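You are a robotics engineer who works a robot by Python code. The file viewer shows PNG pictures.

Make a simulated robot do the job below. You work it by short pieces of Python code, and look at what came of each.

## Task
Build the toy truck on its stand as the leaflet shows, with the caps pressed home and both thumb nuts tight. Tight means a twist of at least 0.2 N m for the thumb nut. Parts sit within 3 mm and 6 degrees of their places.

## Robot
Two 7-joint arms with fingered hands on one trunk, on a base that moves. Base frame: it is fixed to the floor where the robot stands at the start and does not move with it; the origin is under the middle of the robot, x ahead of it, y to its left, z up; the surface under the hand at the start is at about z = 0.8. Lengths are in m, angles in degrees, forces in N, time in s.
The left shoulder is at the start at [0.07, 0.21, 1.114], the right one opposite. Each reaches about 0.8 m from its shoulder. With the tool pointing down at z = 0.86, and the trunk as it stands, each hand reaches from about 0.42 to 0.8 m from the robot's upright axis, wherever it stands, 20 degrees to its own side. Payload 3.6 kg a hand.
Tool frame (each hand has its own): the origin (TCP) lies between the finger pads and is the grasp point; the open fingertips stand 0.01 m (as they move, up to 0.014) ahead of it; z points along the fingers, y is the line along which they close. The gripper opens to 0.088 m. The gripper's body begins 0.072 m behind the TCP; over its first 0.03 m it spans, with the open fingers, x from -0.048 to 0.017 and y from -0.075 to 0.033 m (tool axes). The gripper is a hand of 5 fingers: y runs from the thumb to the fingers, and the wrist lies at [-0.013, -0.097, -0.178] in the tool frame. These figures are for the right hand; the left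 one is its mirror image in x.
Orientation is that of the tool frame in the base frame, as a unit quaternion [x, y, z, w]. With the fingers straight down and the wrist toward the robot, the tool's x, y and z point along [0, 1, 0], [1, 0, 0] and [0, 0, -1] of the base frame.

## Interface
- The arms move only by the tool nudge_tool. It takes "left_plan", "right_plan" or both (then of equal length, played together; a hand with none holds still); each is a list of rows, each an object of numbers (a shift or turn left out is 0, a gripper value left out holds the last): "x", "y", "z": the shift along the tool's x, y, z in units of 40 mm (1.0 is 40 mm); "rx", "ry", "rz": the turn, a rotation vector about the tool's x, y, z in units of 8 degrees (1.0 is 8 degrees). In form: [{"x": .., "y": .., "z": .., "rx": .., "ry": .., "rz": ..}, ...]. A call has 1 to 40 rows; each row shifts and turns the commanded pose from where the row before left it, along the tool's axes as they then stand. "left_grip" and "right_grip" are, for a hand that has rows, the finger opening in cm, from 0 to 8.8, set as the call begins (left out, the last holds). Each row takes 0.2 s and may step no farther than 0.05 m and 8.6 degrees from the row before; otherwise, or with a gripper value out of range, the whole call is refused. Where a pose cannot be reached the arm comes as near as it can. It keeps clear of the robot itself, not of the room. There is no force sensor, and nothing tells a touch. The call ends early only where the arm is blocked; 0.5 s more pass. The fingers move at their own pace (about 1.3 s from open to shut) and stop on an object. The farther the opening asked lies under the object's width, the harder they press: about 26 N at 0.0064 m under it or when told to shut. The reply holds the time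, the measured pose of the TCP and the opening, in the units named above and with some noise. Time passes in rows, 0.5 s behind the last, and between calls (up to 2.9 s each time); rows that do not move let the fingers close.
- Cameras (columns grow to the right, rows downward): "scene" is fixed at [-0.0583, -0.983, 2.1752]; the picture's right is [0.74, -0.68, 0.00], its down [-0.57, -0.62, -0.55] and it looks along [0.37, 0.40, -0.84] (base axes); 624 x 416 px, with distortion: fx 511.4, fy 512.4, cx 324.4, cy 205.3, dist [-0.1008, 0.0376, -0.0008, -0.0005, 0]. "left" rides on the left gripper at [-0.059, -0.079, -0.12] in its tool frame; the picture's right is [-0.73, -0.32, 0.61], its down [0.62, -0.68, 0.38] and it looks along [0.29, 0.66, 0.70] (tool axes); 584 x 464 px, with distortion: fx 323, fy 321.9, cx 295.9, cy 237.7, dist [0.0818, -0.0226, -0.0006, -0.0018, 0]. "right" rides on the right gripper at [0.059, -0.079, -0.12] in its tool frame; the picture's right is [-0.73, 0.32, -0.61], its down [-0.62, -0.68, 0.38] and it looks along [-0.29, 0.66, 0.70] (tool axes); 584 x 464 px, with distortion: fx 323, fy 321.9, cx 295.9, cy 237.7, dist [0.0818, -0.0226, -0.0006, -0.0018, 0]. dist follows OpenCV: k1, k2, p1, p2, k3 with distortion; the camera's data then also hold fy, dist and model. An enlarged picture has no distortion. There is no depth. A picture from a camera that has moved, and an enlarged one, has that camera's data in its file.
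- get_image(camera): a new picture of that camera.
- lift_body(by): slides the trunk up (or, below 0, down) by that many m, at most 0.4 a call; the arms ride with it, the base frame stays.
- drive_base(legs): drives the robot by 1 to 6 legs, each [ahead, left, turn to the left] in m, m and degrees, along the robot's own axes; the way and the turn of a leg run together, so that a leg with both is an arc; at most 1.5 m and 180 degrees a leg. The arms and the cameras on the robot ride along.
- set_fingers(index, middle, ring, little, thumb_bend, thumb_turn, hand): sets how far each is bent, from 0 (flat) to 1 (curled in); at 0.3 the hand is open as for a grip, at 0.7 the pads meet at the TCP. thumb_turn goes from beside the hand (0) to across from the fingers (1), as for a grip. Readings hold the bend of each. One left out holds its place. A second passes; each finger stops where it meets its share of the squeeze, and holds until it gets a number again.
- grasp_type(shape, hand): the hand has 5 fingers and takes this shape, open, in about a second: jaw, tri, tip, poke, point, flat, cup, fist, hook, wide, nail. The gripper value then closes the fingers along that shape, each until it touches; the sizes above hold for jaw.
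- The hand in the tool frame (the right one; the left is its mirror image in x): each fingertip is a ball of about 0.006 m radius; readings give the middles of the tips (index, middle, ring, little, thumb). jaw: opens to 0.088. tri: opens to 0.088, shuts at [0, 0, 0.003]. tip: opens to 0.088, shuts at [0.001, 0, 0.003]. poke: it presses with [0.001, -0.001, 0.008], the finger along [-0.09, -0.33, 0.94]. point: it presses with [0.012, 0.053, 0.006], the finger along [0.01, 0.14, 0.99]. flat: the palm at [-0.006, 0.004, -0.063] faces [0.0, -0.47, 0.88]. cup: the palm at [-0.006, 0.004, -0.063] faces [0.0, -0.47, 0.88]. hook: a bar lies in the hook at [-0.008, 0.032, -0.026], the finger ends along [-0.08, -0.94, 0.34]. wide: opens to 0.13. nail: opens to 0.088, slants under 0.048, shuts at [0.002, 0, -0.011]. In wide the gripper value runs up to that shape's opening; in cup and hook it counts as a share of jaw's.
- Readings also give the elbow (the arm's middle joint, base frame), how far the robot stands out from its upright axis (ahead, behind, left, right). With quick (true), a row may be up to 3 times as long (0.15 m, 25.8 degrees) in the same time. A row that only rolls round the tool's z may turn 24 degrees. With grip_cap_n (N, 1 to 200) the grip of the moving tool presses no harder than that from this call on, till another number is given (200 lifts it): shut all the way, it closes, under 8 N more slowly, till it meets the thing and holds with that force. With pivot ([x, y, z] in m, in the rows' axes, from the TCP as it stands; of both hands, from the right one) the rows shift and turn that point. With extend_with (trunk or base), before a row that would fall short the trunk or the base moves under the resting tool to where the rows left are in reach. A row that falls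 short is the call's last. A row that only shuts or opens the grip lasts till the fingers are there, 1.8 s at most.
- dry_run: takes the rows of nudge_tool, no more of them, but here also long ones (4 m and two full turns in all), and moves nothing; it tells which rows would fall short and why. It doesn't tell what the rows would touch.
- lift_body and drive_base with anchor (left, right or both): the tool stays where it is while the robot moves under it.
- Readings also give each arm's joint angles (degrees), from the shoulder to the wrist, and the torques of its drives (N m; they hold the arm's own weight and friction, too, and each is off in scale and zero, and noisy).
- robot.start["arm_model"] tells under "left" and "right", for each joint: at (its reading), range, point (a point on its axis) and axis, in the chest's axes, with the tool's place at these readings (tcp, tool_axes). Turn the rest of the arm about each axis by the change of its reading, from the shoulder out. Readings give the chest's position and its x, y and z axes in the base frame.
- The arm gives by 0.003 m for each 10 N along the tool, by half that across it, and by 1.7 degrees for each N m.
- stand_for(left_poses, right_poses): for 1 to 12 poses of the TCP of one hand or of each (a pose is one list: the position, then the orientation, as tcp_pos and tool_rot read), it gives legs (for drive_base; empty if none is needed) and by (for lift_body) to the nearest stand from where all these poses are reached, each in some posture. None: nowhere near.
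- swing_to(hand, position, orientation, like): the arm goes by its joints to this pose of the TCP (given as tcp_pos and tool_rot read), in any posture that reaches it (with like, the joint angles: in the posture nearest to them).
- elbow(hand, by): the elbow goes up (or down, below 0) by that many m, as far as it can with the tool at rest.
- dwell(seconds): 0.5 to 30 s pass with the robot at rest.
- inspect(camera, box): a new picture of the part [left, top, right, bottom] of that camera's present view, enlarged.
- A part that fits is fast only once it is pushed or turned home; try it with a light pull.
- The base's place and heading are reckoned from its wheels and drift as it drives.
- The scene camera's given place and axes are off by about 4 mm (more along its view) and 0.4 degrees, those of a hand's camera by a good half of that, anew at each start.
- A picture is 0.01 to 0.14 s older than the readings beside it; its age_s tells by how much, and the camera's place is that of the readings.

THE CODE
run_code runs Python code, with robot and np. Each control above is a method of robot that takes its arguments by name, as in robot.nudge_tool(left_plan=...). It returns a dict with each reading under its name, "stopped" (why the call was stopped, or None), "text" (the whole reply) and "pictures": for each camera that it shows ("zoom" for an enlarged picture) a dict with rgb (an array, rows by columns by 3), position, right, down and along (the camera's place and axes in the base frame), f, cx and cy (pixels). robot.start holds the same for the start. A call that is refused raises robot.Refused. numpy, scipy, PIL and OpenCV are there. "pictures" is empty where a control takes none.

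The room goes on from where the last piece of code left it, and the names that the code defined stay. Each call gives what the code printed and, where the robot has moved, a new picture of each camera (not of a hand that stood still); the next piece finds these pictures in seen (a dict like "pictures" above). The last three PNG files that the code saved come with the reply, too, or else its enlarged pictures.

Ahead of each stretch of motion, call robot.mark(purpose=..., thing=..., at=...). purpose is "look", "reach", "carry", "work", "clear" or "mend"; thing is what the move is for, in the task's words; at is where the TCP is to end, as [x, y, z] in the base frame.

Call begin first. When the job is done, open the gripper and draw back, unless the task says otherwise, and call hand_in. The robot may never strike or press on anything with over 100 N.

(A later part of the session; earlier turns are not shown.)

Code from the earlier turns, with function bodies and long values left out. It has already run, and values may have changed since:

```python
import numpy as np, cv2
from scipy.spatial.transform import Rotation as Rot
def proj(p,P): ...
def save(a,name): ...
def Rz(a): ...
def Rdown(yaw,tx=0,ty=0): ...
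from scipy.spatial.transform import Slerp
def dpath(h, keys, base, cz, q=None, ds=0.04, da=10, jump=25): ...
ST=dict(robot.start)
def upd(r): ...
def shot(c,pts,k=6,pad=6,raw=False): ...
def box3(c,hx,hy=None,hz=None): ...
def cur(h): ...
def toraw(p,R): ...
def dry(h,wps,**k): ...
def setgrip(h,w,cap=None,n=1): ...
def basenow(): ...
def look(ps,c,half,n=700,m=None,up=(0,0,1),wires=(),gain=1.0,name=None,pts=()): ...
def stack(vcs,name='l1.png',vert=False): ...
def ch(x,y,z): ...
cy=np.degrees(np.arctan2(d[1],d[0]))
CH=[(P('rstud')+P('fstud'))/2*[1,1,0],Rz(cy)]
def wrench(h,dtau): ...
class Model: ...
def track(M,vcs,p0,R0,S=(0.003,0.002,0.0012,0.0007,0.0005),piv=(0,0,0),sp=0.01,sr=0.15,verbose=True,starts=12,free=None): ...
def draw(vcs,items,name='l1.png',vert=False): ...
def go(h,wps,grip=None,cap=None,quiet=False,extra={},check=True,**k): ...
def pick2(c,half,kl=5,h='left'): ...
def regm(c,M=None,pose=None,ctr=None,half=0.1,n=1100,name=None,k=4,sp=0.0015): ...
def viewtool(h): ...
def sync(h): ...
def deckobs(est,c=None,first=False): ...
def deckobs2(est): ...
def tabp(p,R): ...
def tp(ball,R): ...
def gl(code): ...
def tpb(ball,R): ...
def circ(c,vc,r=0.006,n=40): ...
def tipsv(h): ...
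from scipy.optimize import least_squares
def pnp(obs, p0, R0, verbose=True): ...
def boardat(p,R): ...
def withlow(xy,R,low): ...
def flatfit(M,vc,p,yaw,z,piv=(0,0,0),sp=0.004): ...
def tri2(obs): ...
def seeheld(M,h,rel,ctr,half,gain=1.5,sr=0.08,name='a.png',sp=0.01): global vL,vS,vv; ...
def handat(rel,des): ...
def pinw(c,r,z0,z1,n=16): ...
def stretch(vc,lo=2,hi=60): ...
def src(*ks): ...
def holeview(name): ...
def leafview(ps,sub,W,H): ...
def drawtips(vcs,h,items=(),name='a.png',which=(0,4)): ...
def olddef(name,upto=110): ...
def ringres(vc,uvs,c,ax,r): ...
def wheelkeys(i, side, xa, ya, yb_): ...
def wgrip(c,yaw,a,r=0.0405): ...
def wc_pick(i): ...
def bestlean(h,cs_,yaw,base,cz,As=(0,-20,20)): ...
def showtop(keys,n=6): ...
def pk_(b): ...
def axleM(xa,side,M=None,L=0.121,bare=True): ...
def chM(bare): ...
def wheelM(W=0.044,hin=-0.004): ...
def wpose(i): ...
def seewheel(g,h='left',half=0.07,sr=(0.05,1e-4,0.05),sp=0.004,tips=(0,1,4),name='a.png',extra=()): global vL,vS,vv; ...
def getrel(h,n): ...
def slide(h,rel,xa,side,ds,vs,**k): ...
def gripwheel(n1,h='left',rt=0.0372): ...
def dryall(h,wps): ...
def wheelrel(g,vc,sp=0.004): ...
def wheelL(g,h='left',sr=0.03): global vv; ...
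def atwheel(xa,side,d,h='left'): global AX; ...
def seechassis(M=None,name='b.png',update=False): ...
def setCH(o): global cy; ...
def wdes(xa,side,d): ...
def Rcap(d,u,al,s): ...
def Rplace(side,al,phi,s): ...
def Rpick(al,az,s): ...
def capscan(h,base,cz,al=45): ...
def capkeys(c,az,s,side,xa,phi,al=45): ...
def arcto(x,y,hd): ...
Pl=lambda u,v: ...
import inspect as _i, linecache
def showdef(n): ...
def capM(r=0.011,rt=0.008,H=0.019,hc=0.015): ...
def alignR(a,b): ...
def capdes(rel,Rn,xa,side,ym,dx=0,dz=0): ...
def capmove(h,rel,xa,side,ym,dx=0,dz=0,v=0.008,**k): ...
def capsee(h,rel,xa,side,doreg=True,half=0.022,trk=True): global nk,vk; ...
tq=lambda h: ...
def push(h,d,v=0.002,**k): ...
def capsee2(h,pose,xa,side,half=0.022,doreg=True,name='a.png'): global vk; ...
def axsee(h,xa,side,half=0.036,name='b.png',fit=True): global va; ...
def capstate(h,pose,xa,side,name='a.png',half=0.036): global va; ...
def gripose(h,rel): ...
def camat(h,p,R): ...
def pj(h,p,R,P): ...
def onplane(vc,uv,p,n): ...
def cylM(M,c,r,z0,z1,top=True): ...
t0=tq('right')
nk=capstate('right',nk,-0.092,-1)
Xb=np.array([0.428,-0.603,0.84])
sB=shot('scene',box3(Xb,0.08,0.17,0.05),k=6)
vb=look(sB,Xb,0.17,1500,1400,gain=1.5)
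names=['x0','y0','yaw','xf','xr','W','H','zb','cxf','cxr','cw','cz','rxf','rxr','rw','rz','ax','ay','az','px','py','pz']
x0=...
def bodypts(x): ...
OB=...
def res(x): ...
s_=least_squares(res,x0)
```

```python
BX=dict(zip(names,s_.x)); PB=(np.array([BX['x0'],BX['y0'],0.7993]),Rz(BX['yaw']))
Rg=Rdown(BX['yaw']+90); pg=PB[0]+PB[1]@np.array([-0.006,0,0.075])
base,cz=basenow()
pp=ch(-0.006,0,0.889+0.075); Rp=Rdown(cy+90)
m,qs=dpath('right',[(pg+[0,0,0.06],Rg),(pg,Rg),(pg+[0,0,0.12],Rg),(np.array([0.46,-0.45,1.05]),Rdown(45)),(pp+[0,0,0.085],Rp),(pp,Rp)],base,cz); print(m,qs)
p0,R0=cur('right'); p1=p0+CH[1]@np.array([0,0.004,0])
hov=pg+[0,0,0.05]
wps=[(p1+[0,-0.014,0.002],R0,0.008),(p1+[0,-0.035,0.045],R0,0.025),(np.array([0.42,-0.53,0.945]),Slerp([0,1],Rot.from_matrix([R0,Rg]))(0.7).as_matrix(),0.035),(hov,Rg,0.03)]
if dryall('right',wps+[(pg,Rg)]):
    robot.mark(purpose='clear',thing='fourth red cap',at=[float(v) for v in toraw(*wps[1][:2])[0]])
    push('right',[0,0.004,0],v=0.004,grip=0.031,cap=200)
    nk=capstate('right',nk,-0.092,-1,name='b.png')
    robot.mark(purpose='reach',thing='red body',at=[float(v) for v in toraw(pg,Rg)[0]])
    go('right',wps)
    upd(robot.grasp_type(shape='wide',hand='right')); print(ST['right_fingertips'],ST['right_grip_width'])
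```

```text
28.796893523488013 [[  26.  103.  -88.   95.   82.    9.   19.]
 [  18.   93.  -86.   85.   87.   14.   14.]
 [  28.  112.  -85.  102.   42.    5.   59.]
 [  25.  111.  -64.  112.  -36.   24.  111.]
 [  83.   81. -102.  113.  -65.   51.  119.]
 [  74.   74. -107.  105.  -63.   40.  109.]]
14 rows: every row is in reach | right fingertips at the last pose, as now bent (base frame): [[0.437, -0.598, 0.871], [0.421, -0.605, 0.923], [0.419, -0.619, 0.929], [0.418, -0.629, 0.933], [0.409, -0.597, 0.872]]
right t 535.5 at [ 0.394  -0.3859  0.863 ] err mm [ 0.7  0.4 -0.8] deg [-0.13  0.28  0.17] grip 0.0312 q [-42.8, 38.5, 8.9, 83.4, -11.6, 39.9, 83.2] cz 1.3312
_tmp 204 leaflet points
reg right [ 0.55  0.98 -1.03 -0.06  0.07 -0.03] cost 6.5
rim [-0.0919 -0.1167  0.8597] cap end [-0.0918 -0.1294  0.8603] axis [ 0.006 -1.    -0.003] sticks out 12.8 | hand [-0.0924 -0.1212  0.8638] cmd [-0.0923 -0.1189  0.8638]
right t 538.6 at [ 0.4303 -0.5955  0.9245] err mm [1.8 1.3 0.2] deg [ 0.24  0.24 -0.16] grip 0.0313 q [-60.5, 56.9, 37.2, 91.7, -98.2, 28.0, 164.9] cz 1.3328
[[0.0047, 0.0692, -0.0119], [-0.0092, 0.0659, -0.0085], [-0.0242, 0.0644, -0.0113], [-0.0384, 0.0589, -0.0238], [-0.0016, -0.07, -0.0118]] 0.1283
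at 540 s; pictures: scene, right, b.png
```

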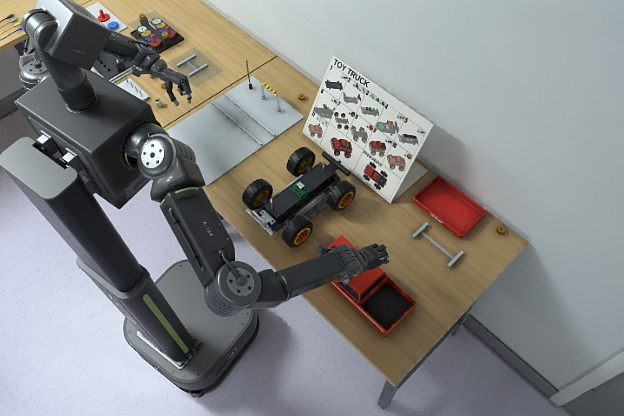

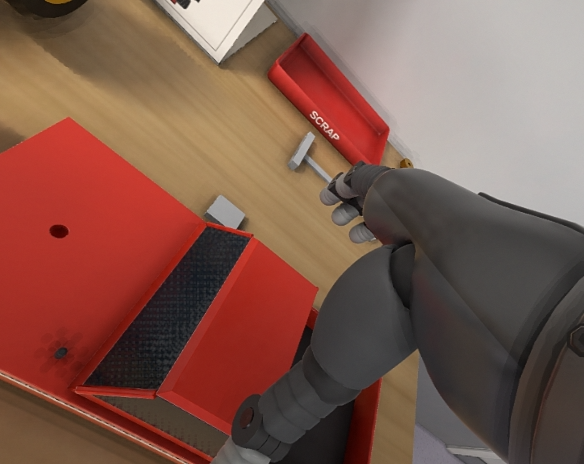

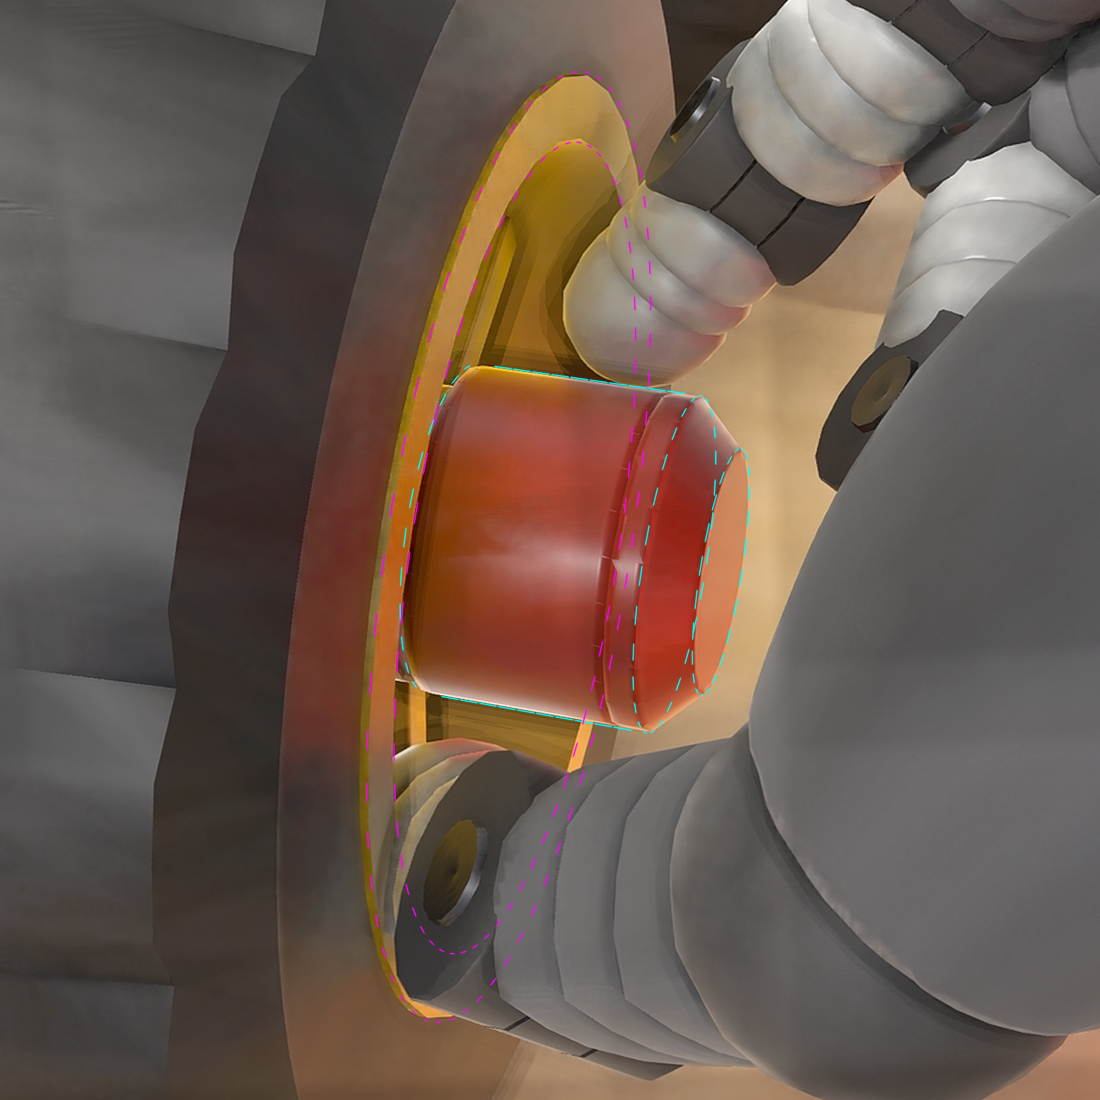

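```python
print([ (j['range']) for j in robot.start['arm_model']['right']['joints']] if 'joints' in robot.start['arm_model']['right'] else robot.start['arm_model']['right'])
carry=[(pg,Rg),(pg+[0,0,0.13],Rg),(np.array([0.46,-0.45,1.05]),Rdown(45)),(pp+[0,0,0.085],Rp),(pp,Rp)]
dry('right',carry)
sR=shot('right',box3(Xb+[0,0.03,0],0.07,0.13,0.04),k=3)
vr=look(sR,Xb+[0,0.035,0.01],0.11,1400,1200,gain=1.5); 
P,p,R=bodypts(s_.x)
im=vr['rgb'].copy()
for k,X in P.items():
    u,v=proj(vr,p+R@np.array(X)); cv2.drawMarker(im,(int(u),int(v)),(0,255,255),cv2.MARKER_CROSS,11,1)
vr['im']=im; stack([vr],'a.png')
```

```text
{'at': [-10.3, 128.86, 29.68, 107.92, 109.31, -60.61, 37.87], 'range': [[-66.0, 170.0], [-23.0, 147.0], [-147.0, 147.0], [2.0, 144.0], [-164.0, 164.0], [-81.0, 81.0], [-172.0, 172.0]], 'point': [[0.0673, -0.142, 0.0004], [0.0673, -0.2099, 0.0004], [0.0775, -0.2816, 0.0572], [0.1281, -0.4397, 0.1965], [0.2181, -0.4086, 0.218], [0.3853, -0.3026, 0.2229], [0.4186, -0.3026, 0.1791]], 'axis': [[0.0, -1.0, 0.0003], [-0.9843, 0.0001, 0.1764], [0.1107, -0.7785, 0.6178], [-0.368, 0.5453, 0.7531], [0.8444, 0.5351, 0.0251], [0.4891, -0.7892, 0.3714], [0.6048, 0.0001, -0.7964]], 'slides': [False, False, False, False, False, False, False], 'tcp': [0.4829, -0.29, 0.0455], 'tool_axes': [[-0.0004, 1.0, -0.0002], [1.0, 0.0004, 0.0038], [0.0038, -0.0002, -1.0]]}
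dry 21 rows: every row is in reach
right fingertips at the last pose, as now bent (base frame): [[0.471, -0.199, 0.974], [0.484, -0.202, 0.972], [0.499, -0.204, 0.973], [0.514, -0.209, 0.987], [0.477, -0.338, 0.975]]
at 540 s; pictures: scene, a.png
```

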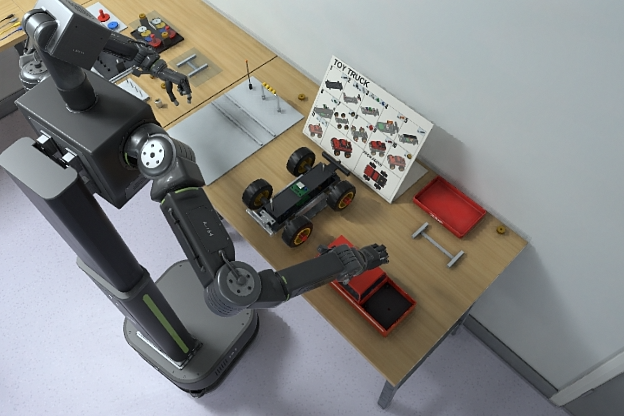

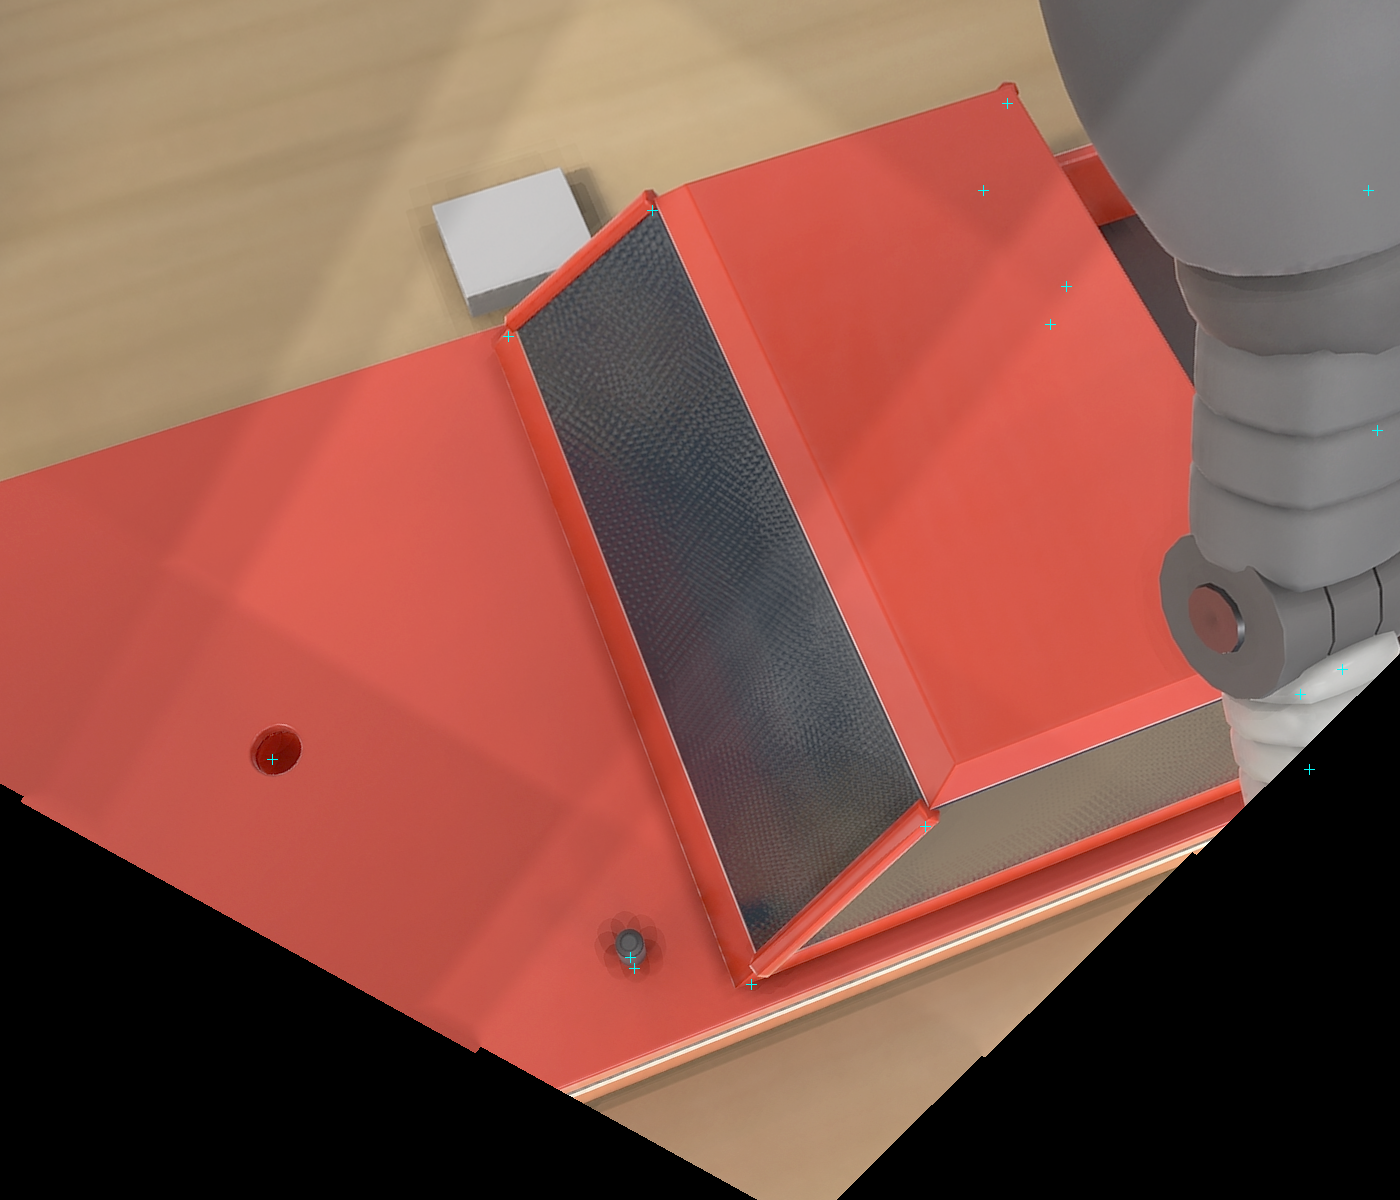

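```python
def addline(M,A,B,N1,N2=None,step=0.003):
    A=np.array(A,float); B=np.array(B,float); L=np.linalg.norm(B-A); n=max(2,int(L/step)); t=(B-A)/L
    N1=np.array(N1,float); N2=N1 if N2 is None else np.array(N2,float)
    for s in (np.arange(n)+0.5)/n:
        M.P.append(A+(B-A)*(0.05+0.9*s)); M.T.append(t); M.N1.append(N1/np.linalg.norm(N1)); M.N2.append(N2/np.linalg.norm(N2))
    M.W.append(np.array([A,B])); return M
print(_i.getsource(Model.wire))
def bodyM0(W=0.061,xf=-0.15,xr=0.15,H=0.045,zb=0.0195):
    M=Model().box(xf,xr,-W,W,0,H,step=0.004,inset=0.0001)
    M.ring((-0.105,0,H),0.00385,2,1,24)
    return M
# close views for picking
def crop(T,X,half,n=500,gain=1.5): return look(T,PB[0]+PB[1]@np.array(X,float),half,n,gain=gain)
sR6=shot('right',box3(Xb+[0,0.03,0.02],0.065,0.085,0.03),k=4)
pts=[(-0.047,0.055,0.051),(-0.047,-0.055,0.051),(-0.024,0.049,0.081),(-0.024,-0.049,0.081)]
c1=[crop(sR6,X,0.012,400) for X in pts]; c2=[crop(sB,X,0.012,400) for X in pts]
save(np.vstack([np.hstack([v['im'] for v in c1]),np.hstack([v['im'] for v in c2])]),'a.png')
pts2=[(-0.14,-0.061,0.037),(0.135,-0.061,0.037),(0.04,-0.056,0.051),(0.035,-0.049,0.081),(0.04,0.056,0.051),(0.035,0.049,0.081),(0.105,0,0.02),(0.056,0.044,0.026)]
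c3=[crop(sB,X,0.012,400) for X in pts2]
save(np.vstack([np.hstack([v['im'] for v in c3[:4]]),np.hstack([v['im'] for v in c3[4:]])]),'b.png')
```

```text
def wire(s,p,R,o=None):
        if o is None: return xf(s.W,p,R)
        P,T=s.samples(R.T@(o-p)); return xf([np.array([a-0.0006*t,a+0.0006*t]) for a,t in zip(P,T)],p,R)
at 540 s; pictures: a.png, b.png
```

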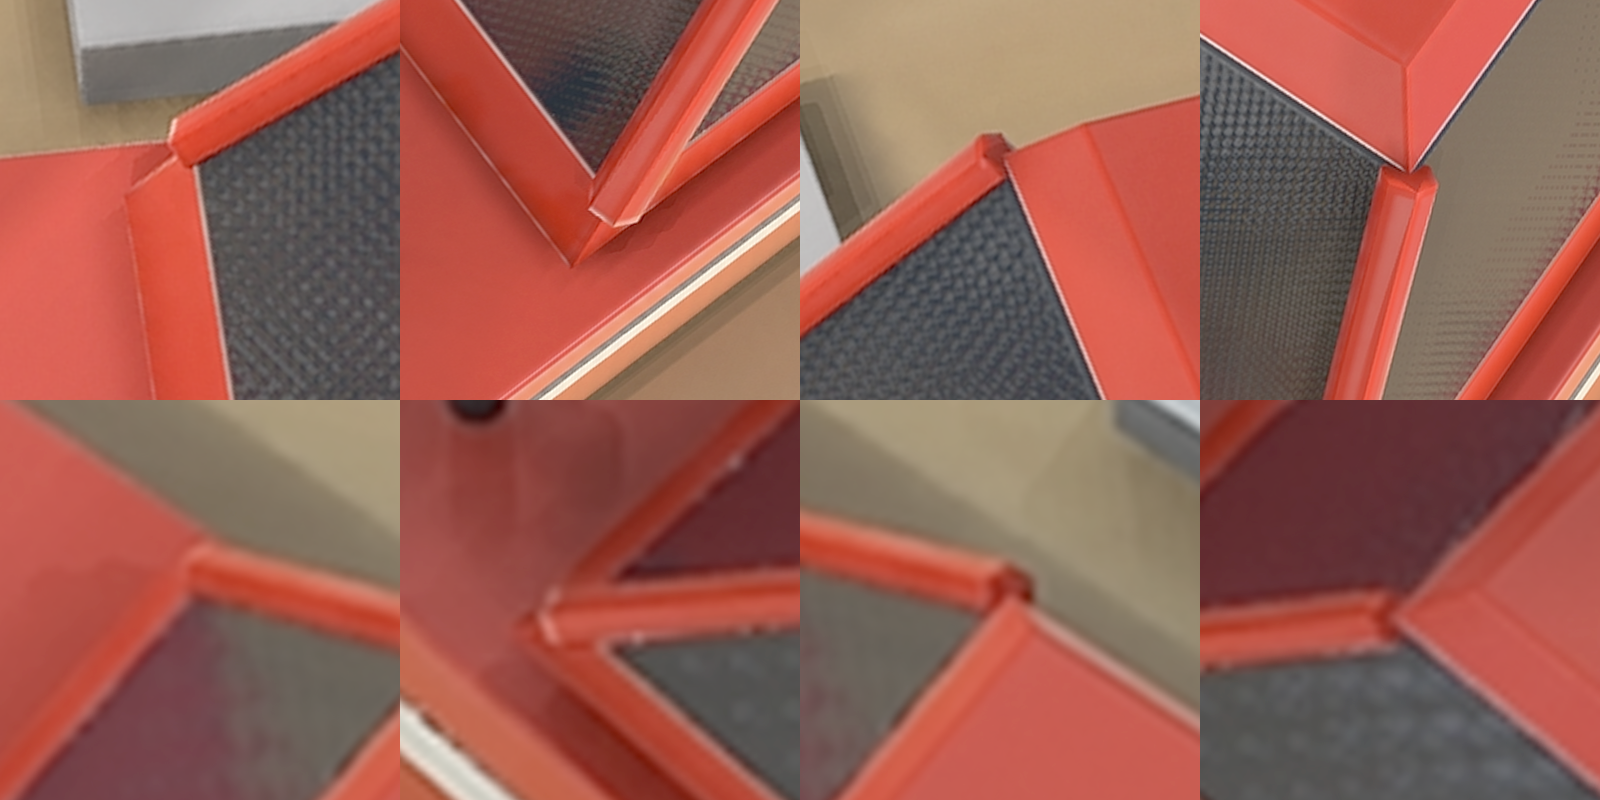

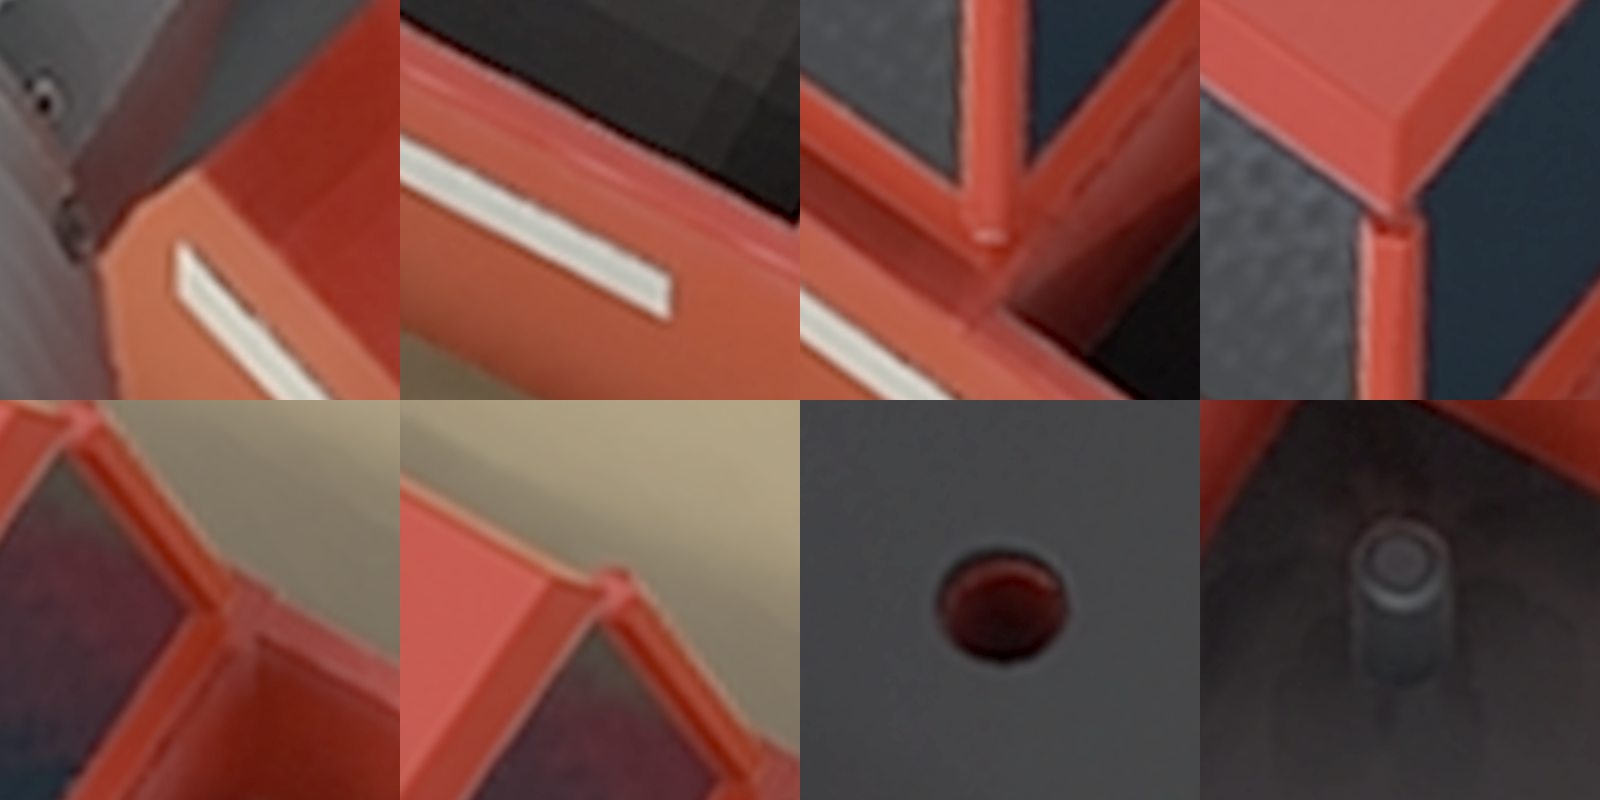

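```python
nm2=['x0','y0','yaw','xf','xr','W','H','zb','gxf','gxr','gw','gz','txf','txr','tw','tz','bxf','bw','sx0','sx1','sz0','sz1','ax','ay','az','px','py','pz','dx','dy','dz']
z0=np.array([0.4286,-0.6028,-89.36,-0.15,0.15,0.061,0.045,0.0195,-0.023,0.035,0.0495,0.081,-0.02,0.033,0.047,0.085,-0.05,0.057,-0.14,0.137,0.032,0.036,-0.063,-0.049,0.057,0.056,0.044,0.032,0,0,0])
def BP(z):
    d=dict(zip(nm2,z)); g=d.get
    return {'ff':(g('xf'),g('W'),g('H')),'rf':(g('xr'),g('W'),g('H')),'rn':(g('xr'),-g('W'),g('H')),'rnb':(g('xr'),-g('W'),0),'rfb':(g('xr'),g('W'),0),'h1':(-0.105,0,g('H')),'h2':(0.105,0,g('zb')),
     'gff':(g('gxf'),g('gw'),g('gz')),'gfn':(g('gxf'),-g('gw'),g('gz')),'grf':(g('gxr'),g('gw'),g('gz')),'grn':(g('gxr'),-g('gw'),g('gz')),
     'tff':(g('txf'),g('tw'),g('tz')),'tfn':(g('txf'),-g('tw'),g('tz')),'trf':(g('txr'),g('tw'),g('tz')),'trn':(g('txr'),-g('tw'),g('tz')),
     'bff':(g('bxf'),g('bw'),g('H')),'bfn':(g('bxf'),-g('bw'),g('H')),
     's0t':(g('sx0'),-g('W')-0.0003,g('sz1')),'s0b':(g('sx0'),-g('W')-0.0003,g('sz0')),'s1t':(g('sx1'),-g('W')-0.0003,g('sz1')),'s1b':(g('sx1'),-g('W')-0.0003,g('sz0')),
     'at':(g('ax'),g('ay'),g('az')),'pf':(g('px'),g('py'),g('pz')),'pn':(g('px'),-g('py'),g('pz'))}
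OS=[(vb,k,OB[k]) for k in ['ff','rf','rn','rnb','rfb','h1','at','pn']]+[(c2[1],'bfn',(118,230)),(c2[2],'gff',(215,198)),(c2[3],'gfn',(196,222)),(c2[3],'tfn',(280,192)),
    (c3[0],'s0t',(181,241)),(c3[0],'s0b',(178,292)),(c3[1],'s1t',(271,279)),(c3[1],'s1b',(270,322)),(c3[3],'grn',(196,218)),(c3[3],'trn',(197,120)),(c3[5],'grf',(203,190)),(c3[5],'trf',(152,178)),(c3[6],'h2',(203,205)),(c3[7],'pf',(201,163))]
OR=[(vr,'h1',(276,750)),(vr,'at',(629,942)),(c1[0],'bff',(125,195)),(c1[1],'bfn',(172,265)),(c1[2],'gff',(208,155)),(c1[2],'tff',(285,124)),(c1[3],'gfn',(211,171)),(c1[3],'tfn',(207,66))]
def res2(z):
    P_=BP(z); p_=np.array([z[0],z[1],0.7993]); R_=Rz(z[2]); o=[]
    for L,dd in((OS,0*z[-3:]),(OR,z[-3:])):
        for v,k,uv in L:
            X=p_+R_@np.array(P_[k])-dd; o+=list((proj(v,X)-np.array(uv))*np.linalg.norm(X-v['position'])/v['f']*1e3)
    return np.r_[o,(z-z0)*np.where(np.arange(len(z))==2,0.01,20)]
s2=least_squares(res2,z0); BX=dict(zip(nm2,s2.x)); print({k:round(v,4) for k,v in BX.items()}); print(np.round(s2.fun[:2*len(OS+OR)].reshape(-1,2),1).tolist())
```

```text
{'x0': np.float64(0.4284), 'y0': np.float64(-0.6032), 'yaw': np.float64(-89.2642), 'xf': np.float64(-0.1494), 'xr': np.float64(0.1498), 'W': np.float64(0.0613), 'H': np.float64(0.0454), 'zb': np.float64(0.0198), 'gxf': np.float64(-0.0236), 'gxr': np.float64(0.0348), 'gw': np.float64(0.0499), 'gz': np.float64(0.0811), 'txf': np.float64(-0.0198), 'txr': np.float64(0.0327), 'tw': np.float64(0.0468), 'tz': np.float64(0.0862), 'bxf': np.float64(-0.0516), 'bw': np.float64(0.0577), 'sx0': np.float64(-0.1412), 'sx1': np.float64(0.1398), 'sz0': np.float64(0.0246), 'sz1': np.float64(0.0317), 'ax': np.float64(-0.0637), 'ay': np.float64(-0.0481), 'az': np.float64(0.0557), 'px': np.float64(0.056), 'py':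 np.float64(0.044), 'pz': np.float64(0.0317), 'dx': np.float64(-0.0014), 'dy': np.float64(0.0006), 'dz': np.float64(-0.0012)}
[[-0.2, 0.3], [0.0, -0.4], [0.1, 0.6], [-0.1, -0.3], [-0.1, 0.2], [0.2, -0.0], [0.1, -0.0], [-0.1, -0.1], [-0.2, -0.1], [0.0, -0.0], [0.1, -0.0], [-0.0, -0.2], [-0.2, 0.0], [0.0, 0.1], [0.0, -0.0], [0.1, -0.2], [-0.2, -0.2], [-0.0, 0.2], [0.3, 0.0], [-0.1, -0.1], [0.1, 0.0], [0.1, 0.1], [-0.3, -0.2], [-0.0, 0.1], [0.4, 0.0], [-0.1, 0.1], [0.1, 0.1], [0.2, 0.0], [-0.0, 0.1], [-0.1, 0.0]]
at 540 s; pictures: none, as the robot has not moved
```

```python
PB=(np.array([BX['x0'],BX['y0'],0.7993]),Rz(BX['yaw']))
def bodyM():
    W=0.0612;H=0.0452;L=0.1497
    M=Model().box(-L,L,-W,W,0,H,step=0.004)
    M.boxes.append((np.array([-0.03,-0.05,0.04]),np.array([0.034,0.05,0.083])))
    M.ring((-0.105,0,H),0.00385,2,1,24)
    for s in(-1,1):
        for z in(0.0246,0.0317): addline(M,(-0.14,s*(W+0.0003),z),(0.14,s*(W+0.0003),z),(0,s,0),step=0.005)
        for x in(-0.1408,0.1402): addline(M,(x,s*(W+0.0003),0.0246),(x,s*(W+0.0003),0.0317),(0,s,0),step=0.001)
        addline(M,(-0.0236,s*0.0499,0.0811),(0.0348,s*0.0499,0.0811),(0,s,0.25),(0,s*0.85,0.5))
    addline(M,(-0.0236,-0.048,0.0811),(-0.0236,0.048,0.0811),(-0.8,0,0.6),step=0.002)
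    addline(M,(0.0348,-0.048,0.0811),(0.0348,0.048,0.0811),(1,0,0.25),step=0.002)
    return M
MY=bodyM(); MYh=Model().ring((0.105,0,0.0198),0.00385,2,1,24)
MY.P+=MYh.P; MY.T+=MYh.T; MY.N1+=MYh.N1; MY.N2+=MYh.N2; MY.W+=MYh.W
MY.boxes[0]=(np.array([-0.1497,-0.0612,0]),np.array([0.042,0.0612,0.0452])); MY.boxes.append((np.array([0.04,-0.0612,0]),np.array([0.1497,0.0612,0.019])))
for s in(-1,1): MY.boxes.append((np.array([0.04,s*0.0595-0.0017,0]),np.array([0.1497,s*0.0595+0.0017,0.0452])))
MY.boxes.append((np.array([0.1463,-0.0612,0]),np.array([0.1497,0.0612,0.0452])))
o=track(MY,[vb],*PB,sp=[0.001,0.001,1e-5],sr=[1e-5,1e-5,0.01],starts=4,S=(0.0012,0.0007,0.0005)); PB=o
draw([vb],[(MY,*o)],'b.png')
regm('right',M=MY,pose=PB,ctr=Xb+[0,0.05,0.01],half=0.11,k=3,name='c.png')
off=cur('right')[0]-viewtool('right'); print('off',off)
pg=PB[0]+PB[1]@np.array([-0.006,0,0.072])
go('right',[(pg+off,Rg,0.012)],grip=0.118)
print(ST['right_fingertips'])
regm('right',M=MY,pose=PB,ctr=Xb+[0,0.05,0.01],half=0.11,k=3)
X=pg; a,b=pick2(X,0.08,kl=3,h='right'); vv=[look(a,X,0.08,750,gain=1.5),look(b,X,0.1,750,gain=1.5)]
T=drawtips(vv,'right',[(MY,*PB)],which=(0,1,2,3,4)); print(np.round((T-PB[0])@PB[1],4))
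```

```text
track dp [-0.3 -0.3  0. ] +- [0.1 0.1 0. ] drot [ 0. -0. -0.] +- [0. 0. 0.] score [0.58]
regm right moved [-1.56  0.63 -1.87] [ 0.01 -0.01 -0.07]
off [-0.0002 -0.0005  0.0011]
right t 541.6 at [ 0.4293 -0.5986  0.8709] err mm [ 1.4 -0.7 -1.5] deg [ 0.08  0.24 -0.16] grip 0.118 q [-44.9, 50.9, 28.0, 82.6, -99.5, 30.2, 154.7] cz 1.3315
[[0.0055, 0.0653, -0.007], [-0.0092, 0.0654, -0.0055], [-0.0228, 0.0653, -0.0093], [-0.0372, 0.0624, -0.0268], [0.0001, -0.0653, -0.0083]]
regm right moved [-1.45  0.75 -1.58] [ 0.02 -0.   -0.06]
[[-0.0102  0.0659  0.0784]
 [ 0.0045  0.066   0.0769]
 [ 0.0181  0.0659  0.0807]
 [ 0.0324  0.0629  0.0982]
 [-0.005  -0.0647  0.0797]]
at 542 s; pictures: scene, right, b.png, c.png, a.png
```

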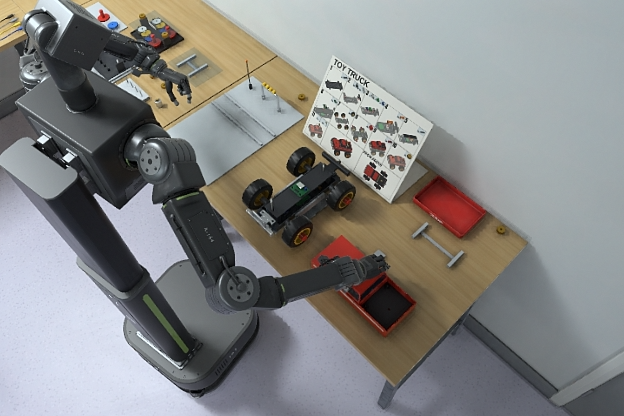

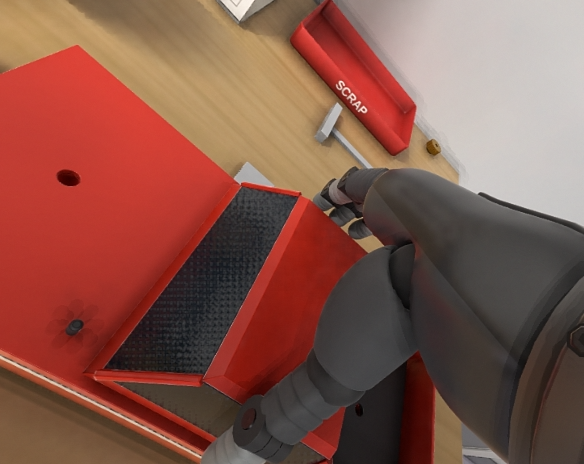

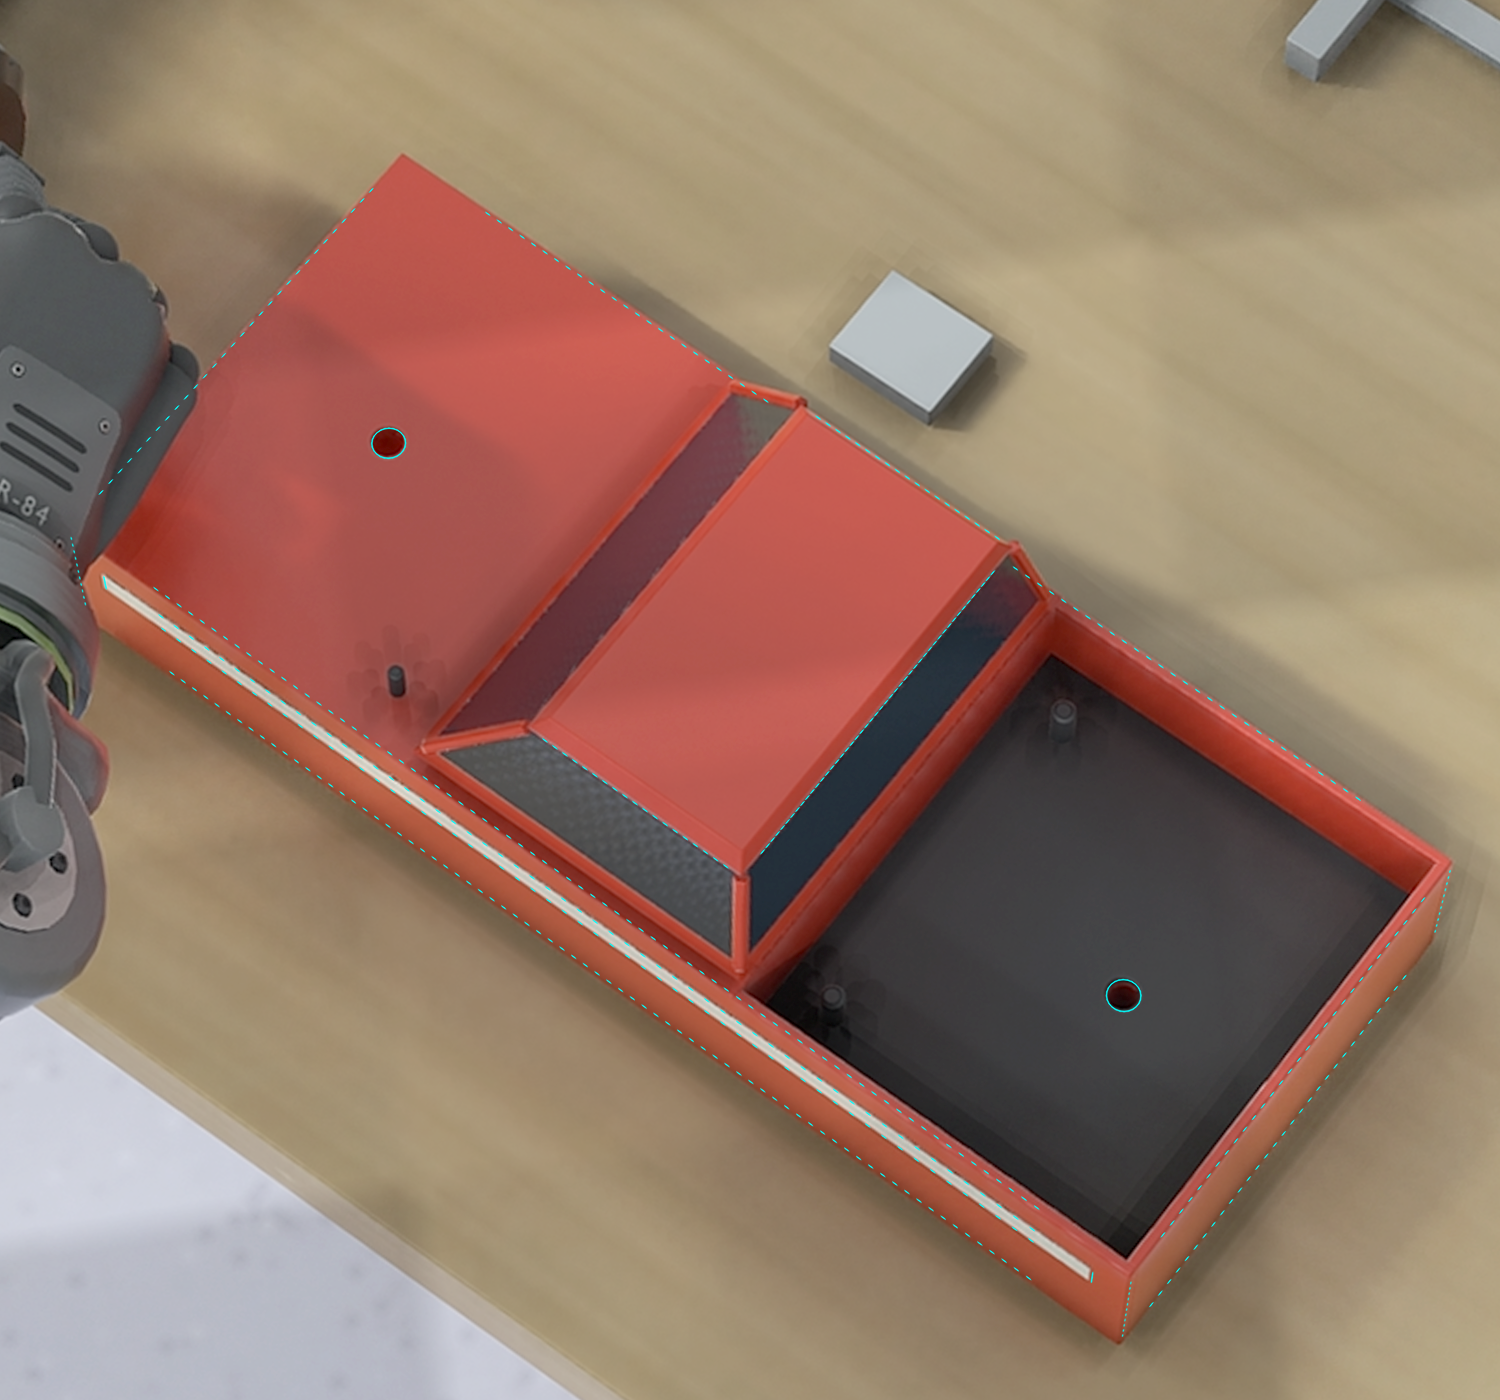

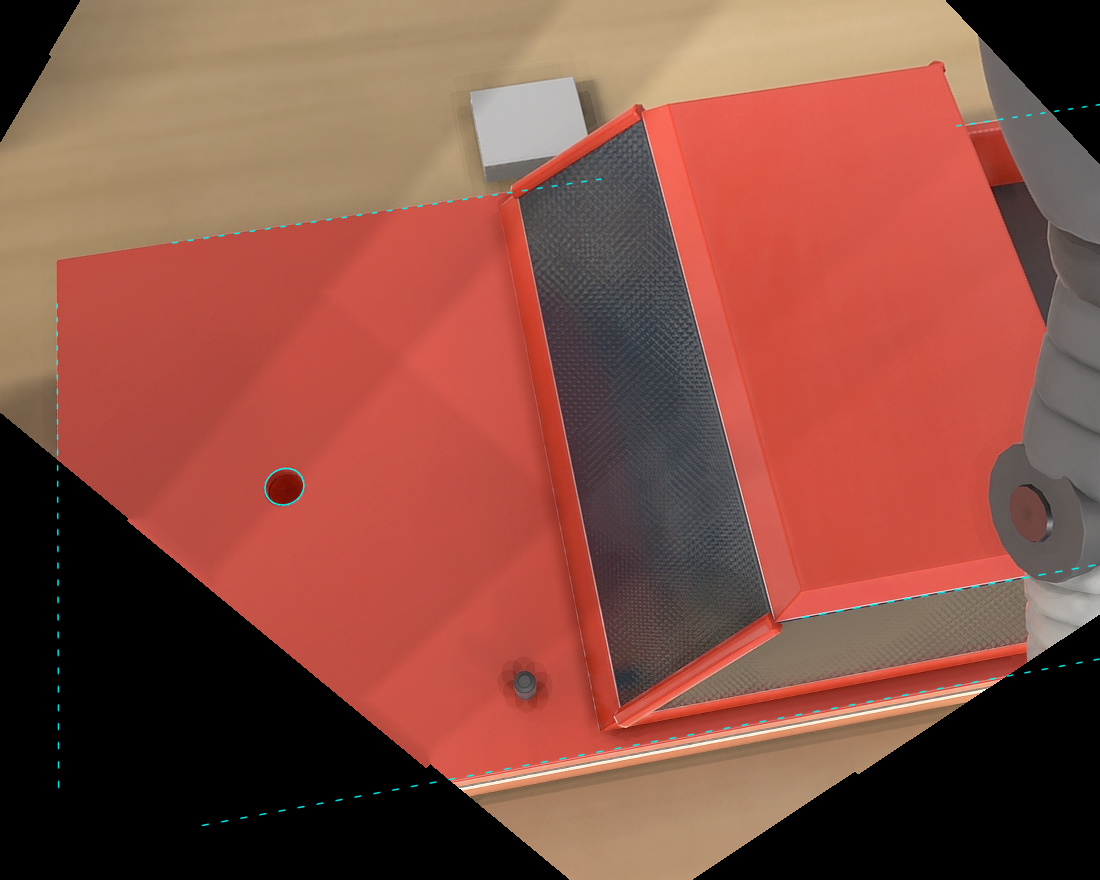

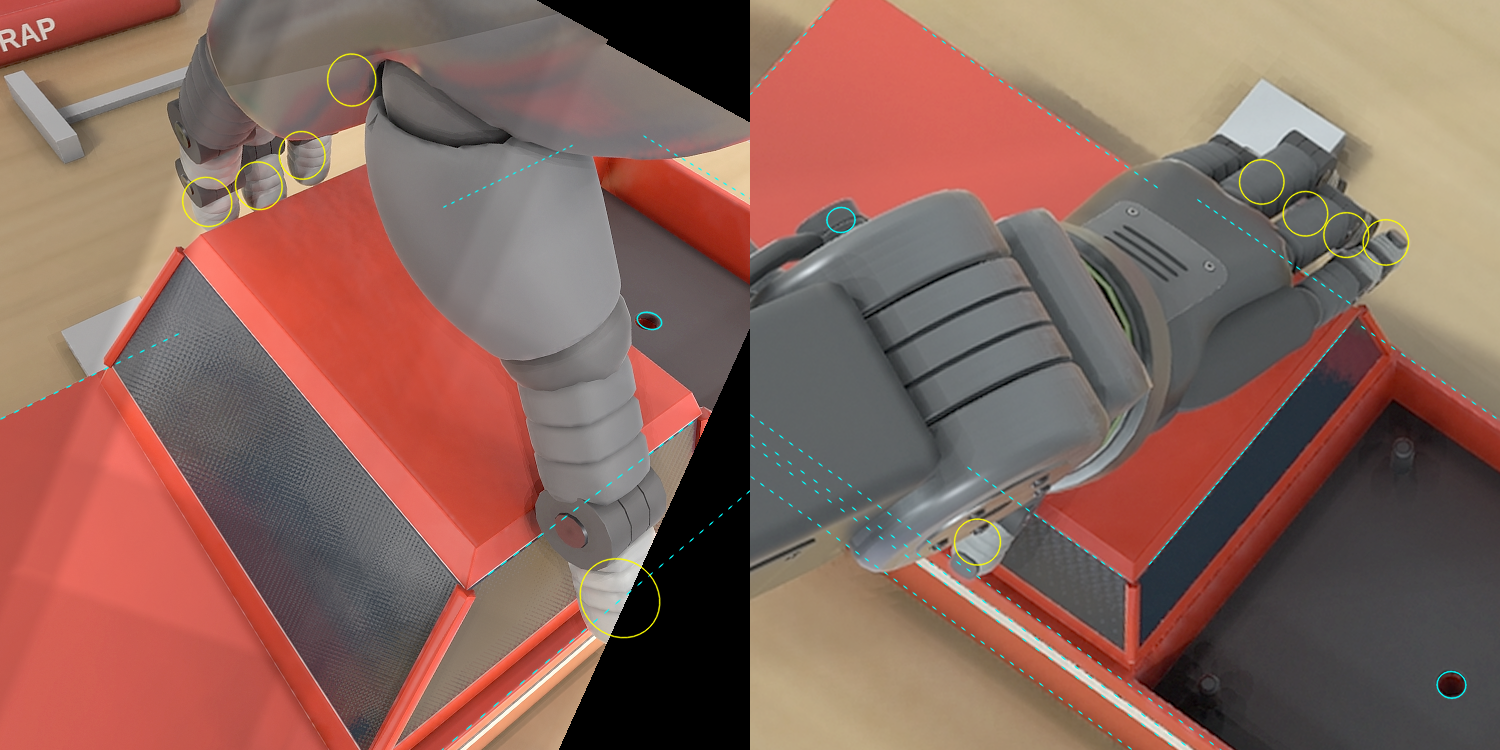

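```python
MY.boxes[1]=(np.array([-0.022,-0.049,0.04]),np.array([0.034,0.049,0.080]))
MY.boxes.append((np.array([-0.019,-0.046,0.04]),np.array([0.032,0.046,0.086])))
p0,R0=cur('right')
go('right',[(p0+[-0.0005,0,-0.002],R0,0.002)],check=False,win=0.5,quiet=True)
tB=tq('right')
setgrip('right',0.092,cap=22)
def bodysee(g,views=('right','scene'),name='a.png',sp=0.002,sr=0.02,S=(0.002,0.0012,0.0007,0.0005),n=800,show=True):
    global vy
    vy=[]
    for c in views:
        X=g[0]+g[1]@np.array([-0.04 if c=='right' else 0,0,0.04]); half=0.12 if c=='right' else 0.17
        pts_=np.array([[a,b,z] for a in(-0.155,0.155) for b in(-0.066,0.066) for z in(0,0.088)])@g[1].T+g[0]
        T=shot(c,pts_,k=3 if c=='right' else 6); vy.append(look(T,X,half,1400,1100,gain=1.5))
    o=track(MY,vy,*g,piv=(0,0,0.04),sp=sp,sr=sr,starts=8,S=S)
    if show:
        for i,v in enumerate(vy): draw([v],[(MY,*o)],'abc'[i]+'.png')
    return o
regm('right',M=MY,pose=PB,ctr=Xb+[0,0.05,0.01],half=0.11,k=3)
X=pg; a,b=pick2(X,0.08,kl=3,h='right'); vv=[look(a,X,0.08,750,gain=1.5),look(b,X,0.1,750,gain=1.5)]
T=drawtips(vv,'right',[(MY,*PB)],which=(0,1,2,3,4)); print(np.round((T-PB[0])@PB[1],4))
```

```text
right t 543.4 at [ 0.4283 -0.5972  0.8713] err mm [1.  0.7 0.9] deg [-0.08 -0.08  0.01] grip 0.1022 q [-44.9, 50.6, 28.0, 82.5, -99.3, 30.0, 154.1] cz 1.3316
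  tips [[0.0053, 0.0563, -0.0021], [-0.0091, 0.0557, 0.0], [-0.0227, 0.0567, -0.0031], [-0.0365, 0.0497, -0.0172], [-0.0008, -0.0586, -0.0032]] bend [0.26, 0.26, 0.25, 0.27, 0.02, 0.99]
regm right moved [ 1.93 -0.23 -1.17] [0.03 0.09 0.17]
[[-0.0082  0.0576  0.0733]
 [ 0.0062  0.0569  0.0712]
 [ 0.0198  0.0579  0.0743]
 [ 0.0335  0.0509  0.0884]
 [-0.0023 -0.0573  0.0744]]
at 543 s; pictures: scene, right, a.png
```

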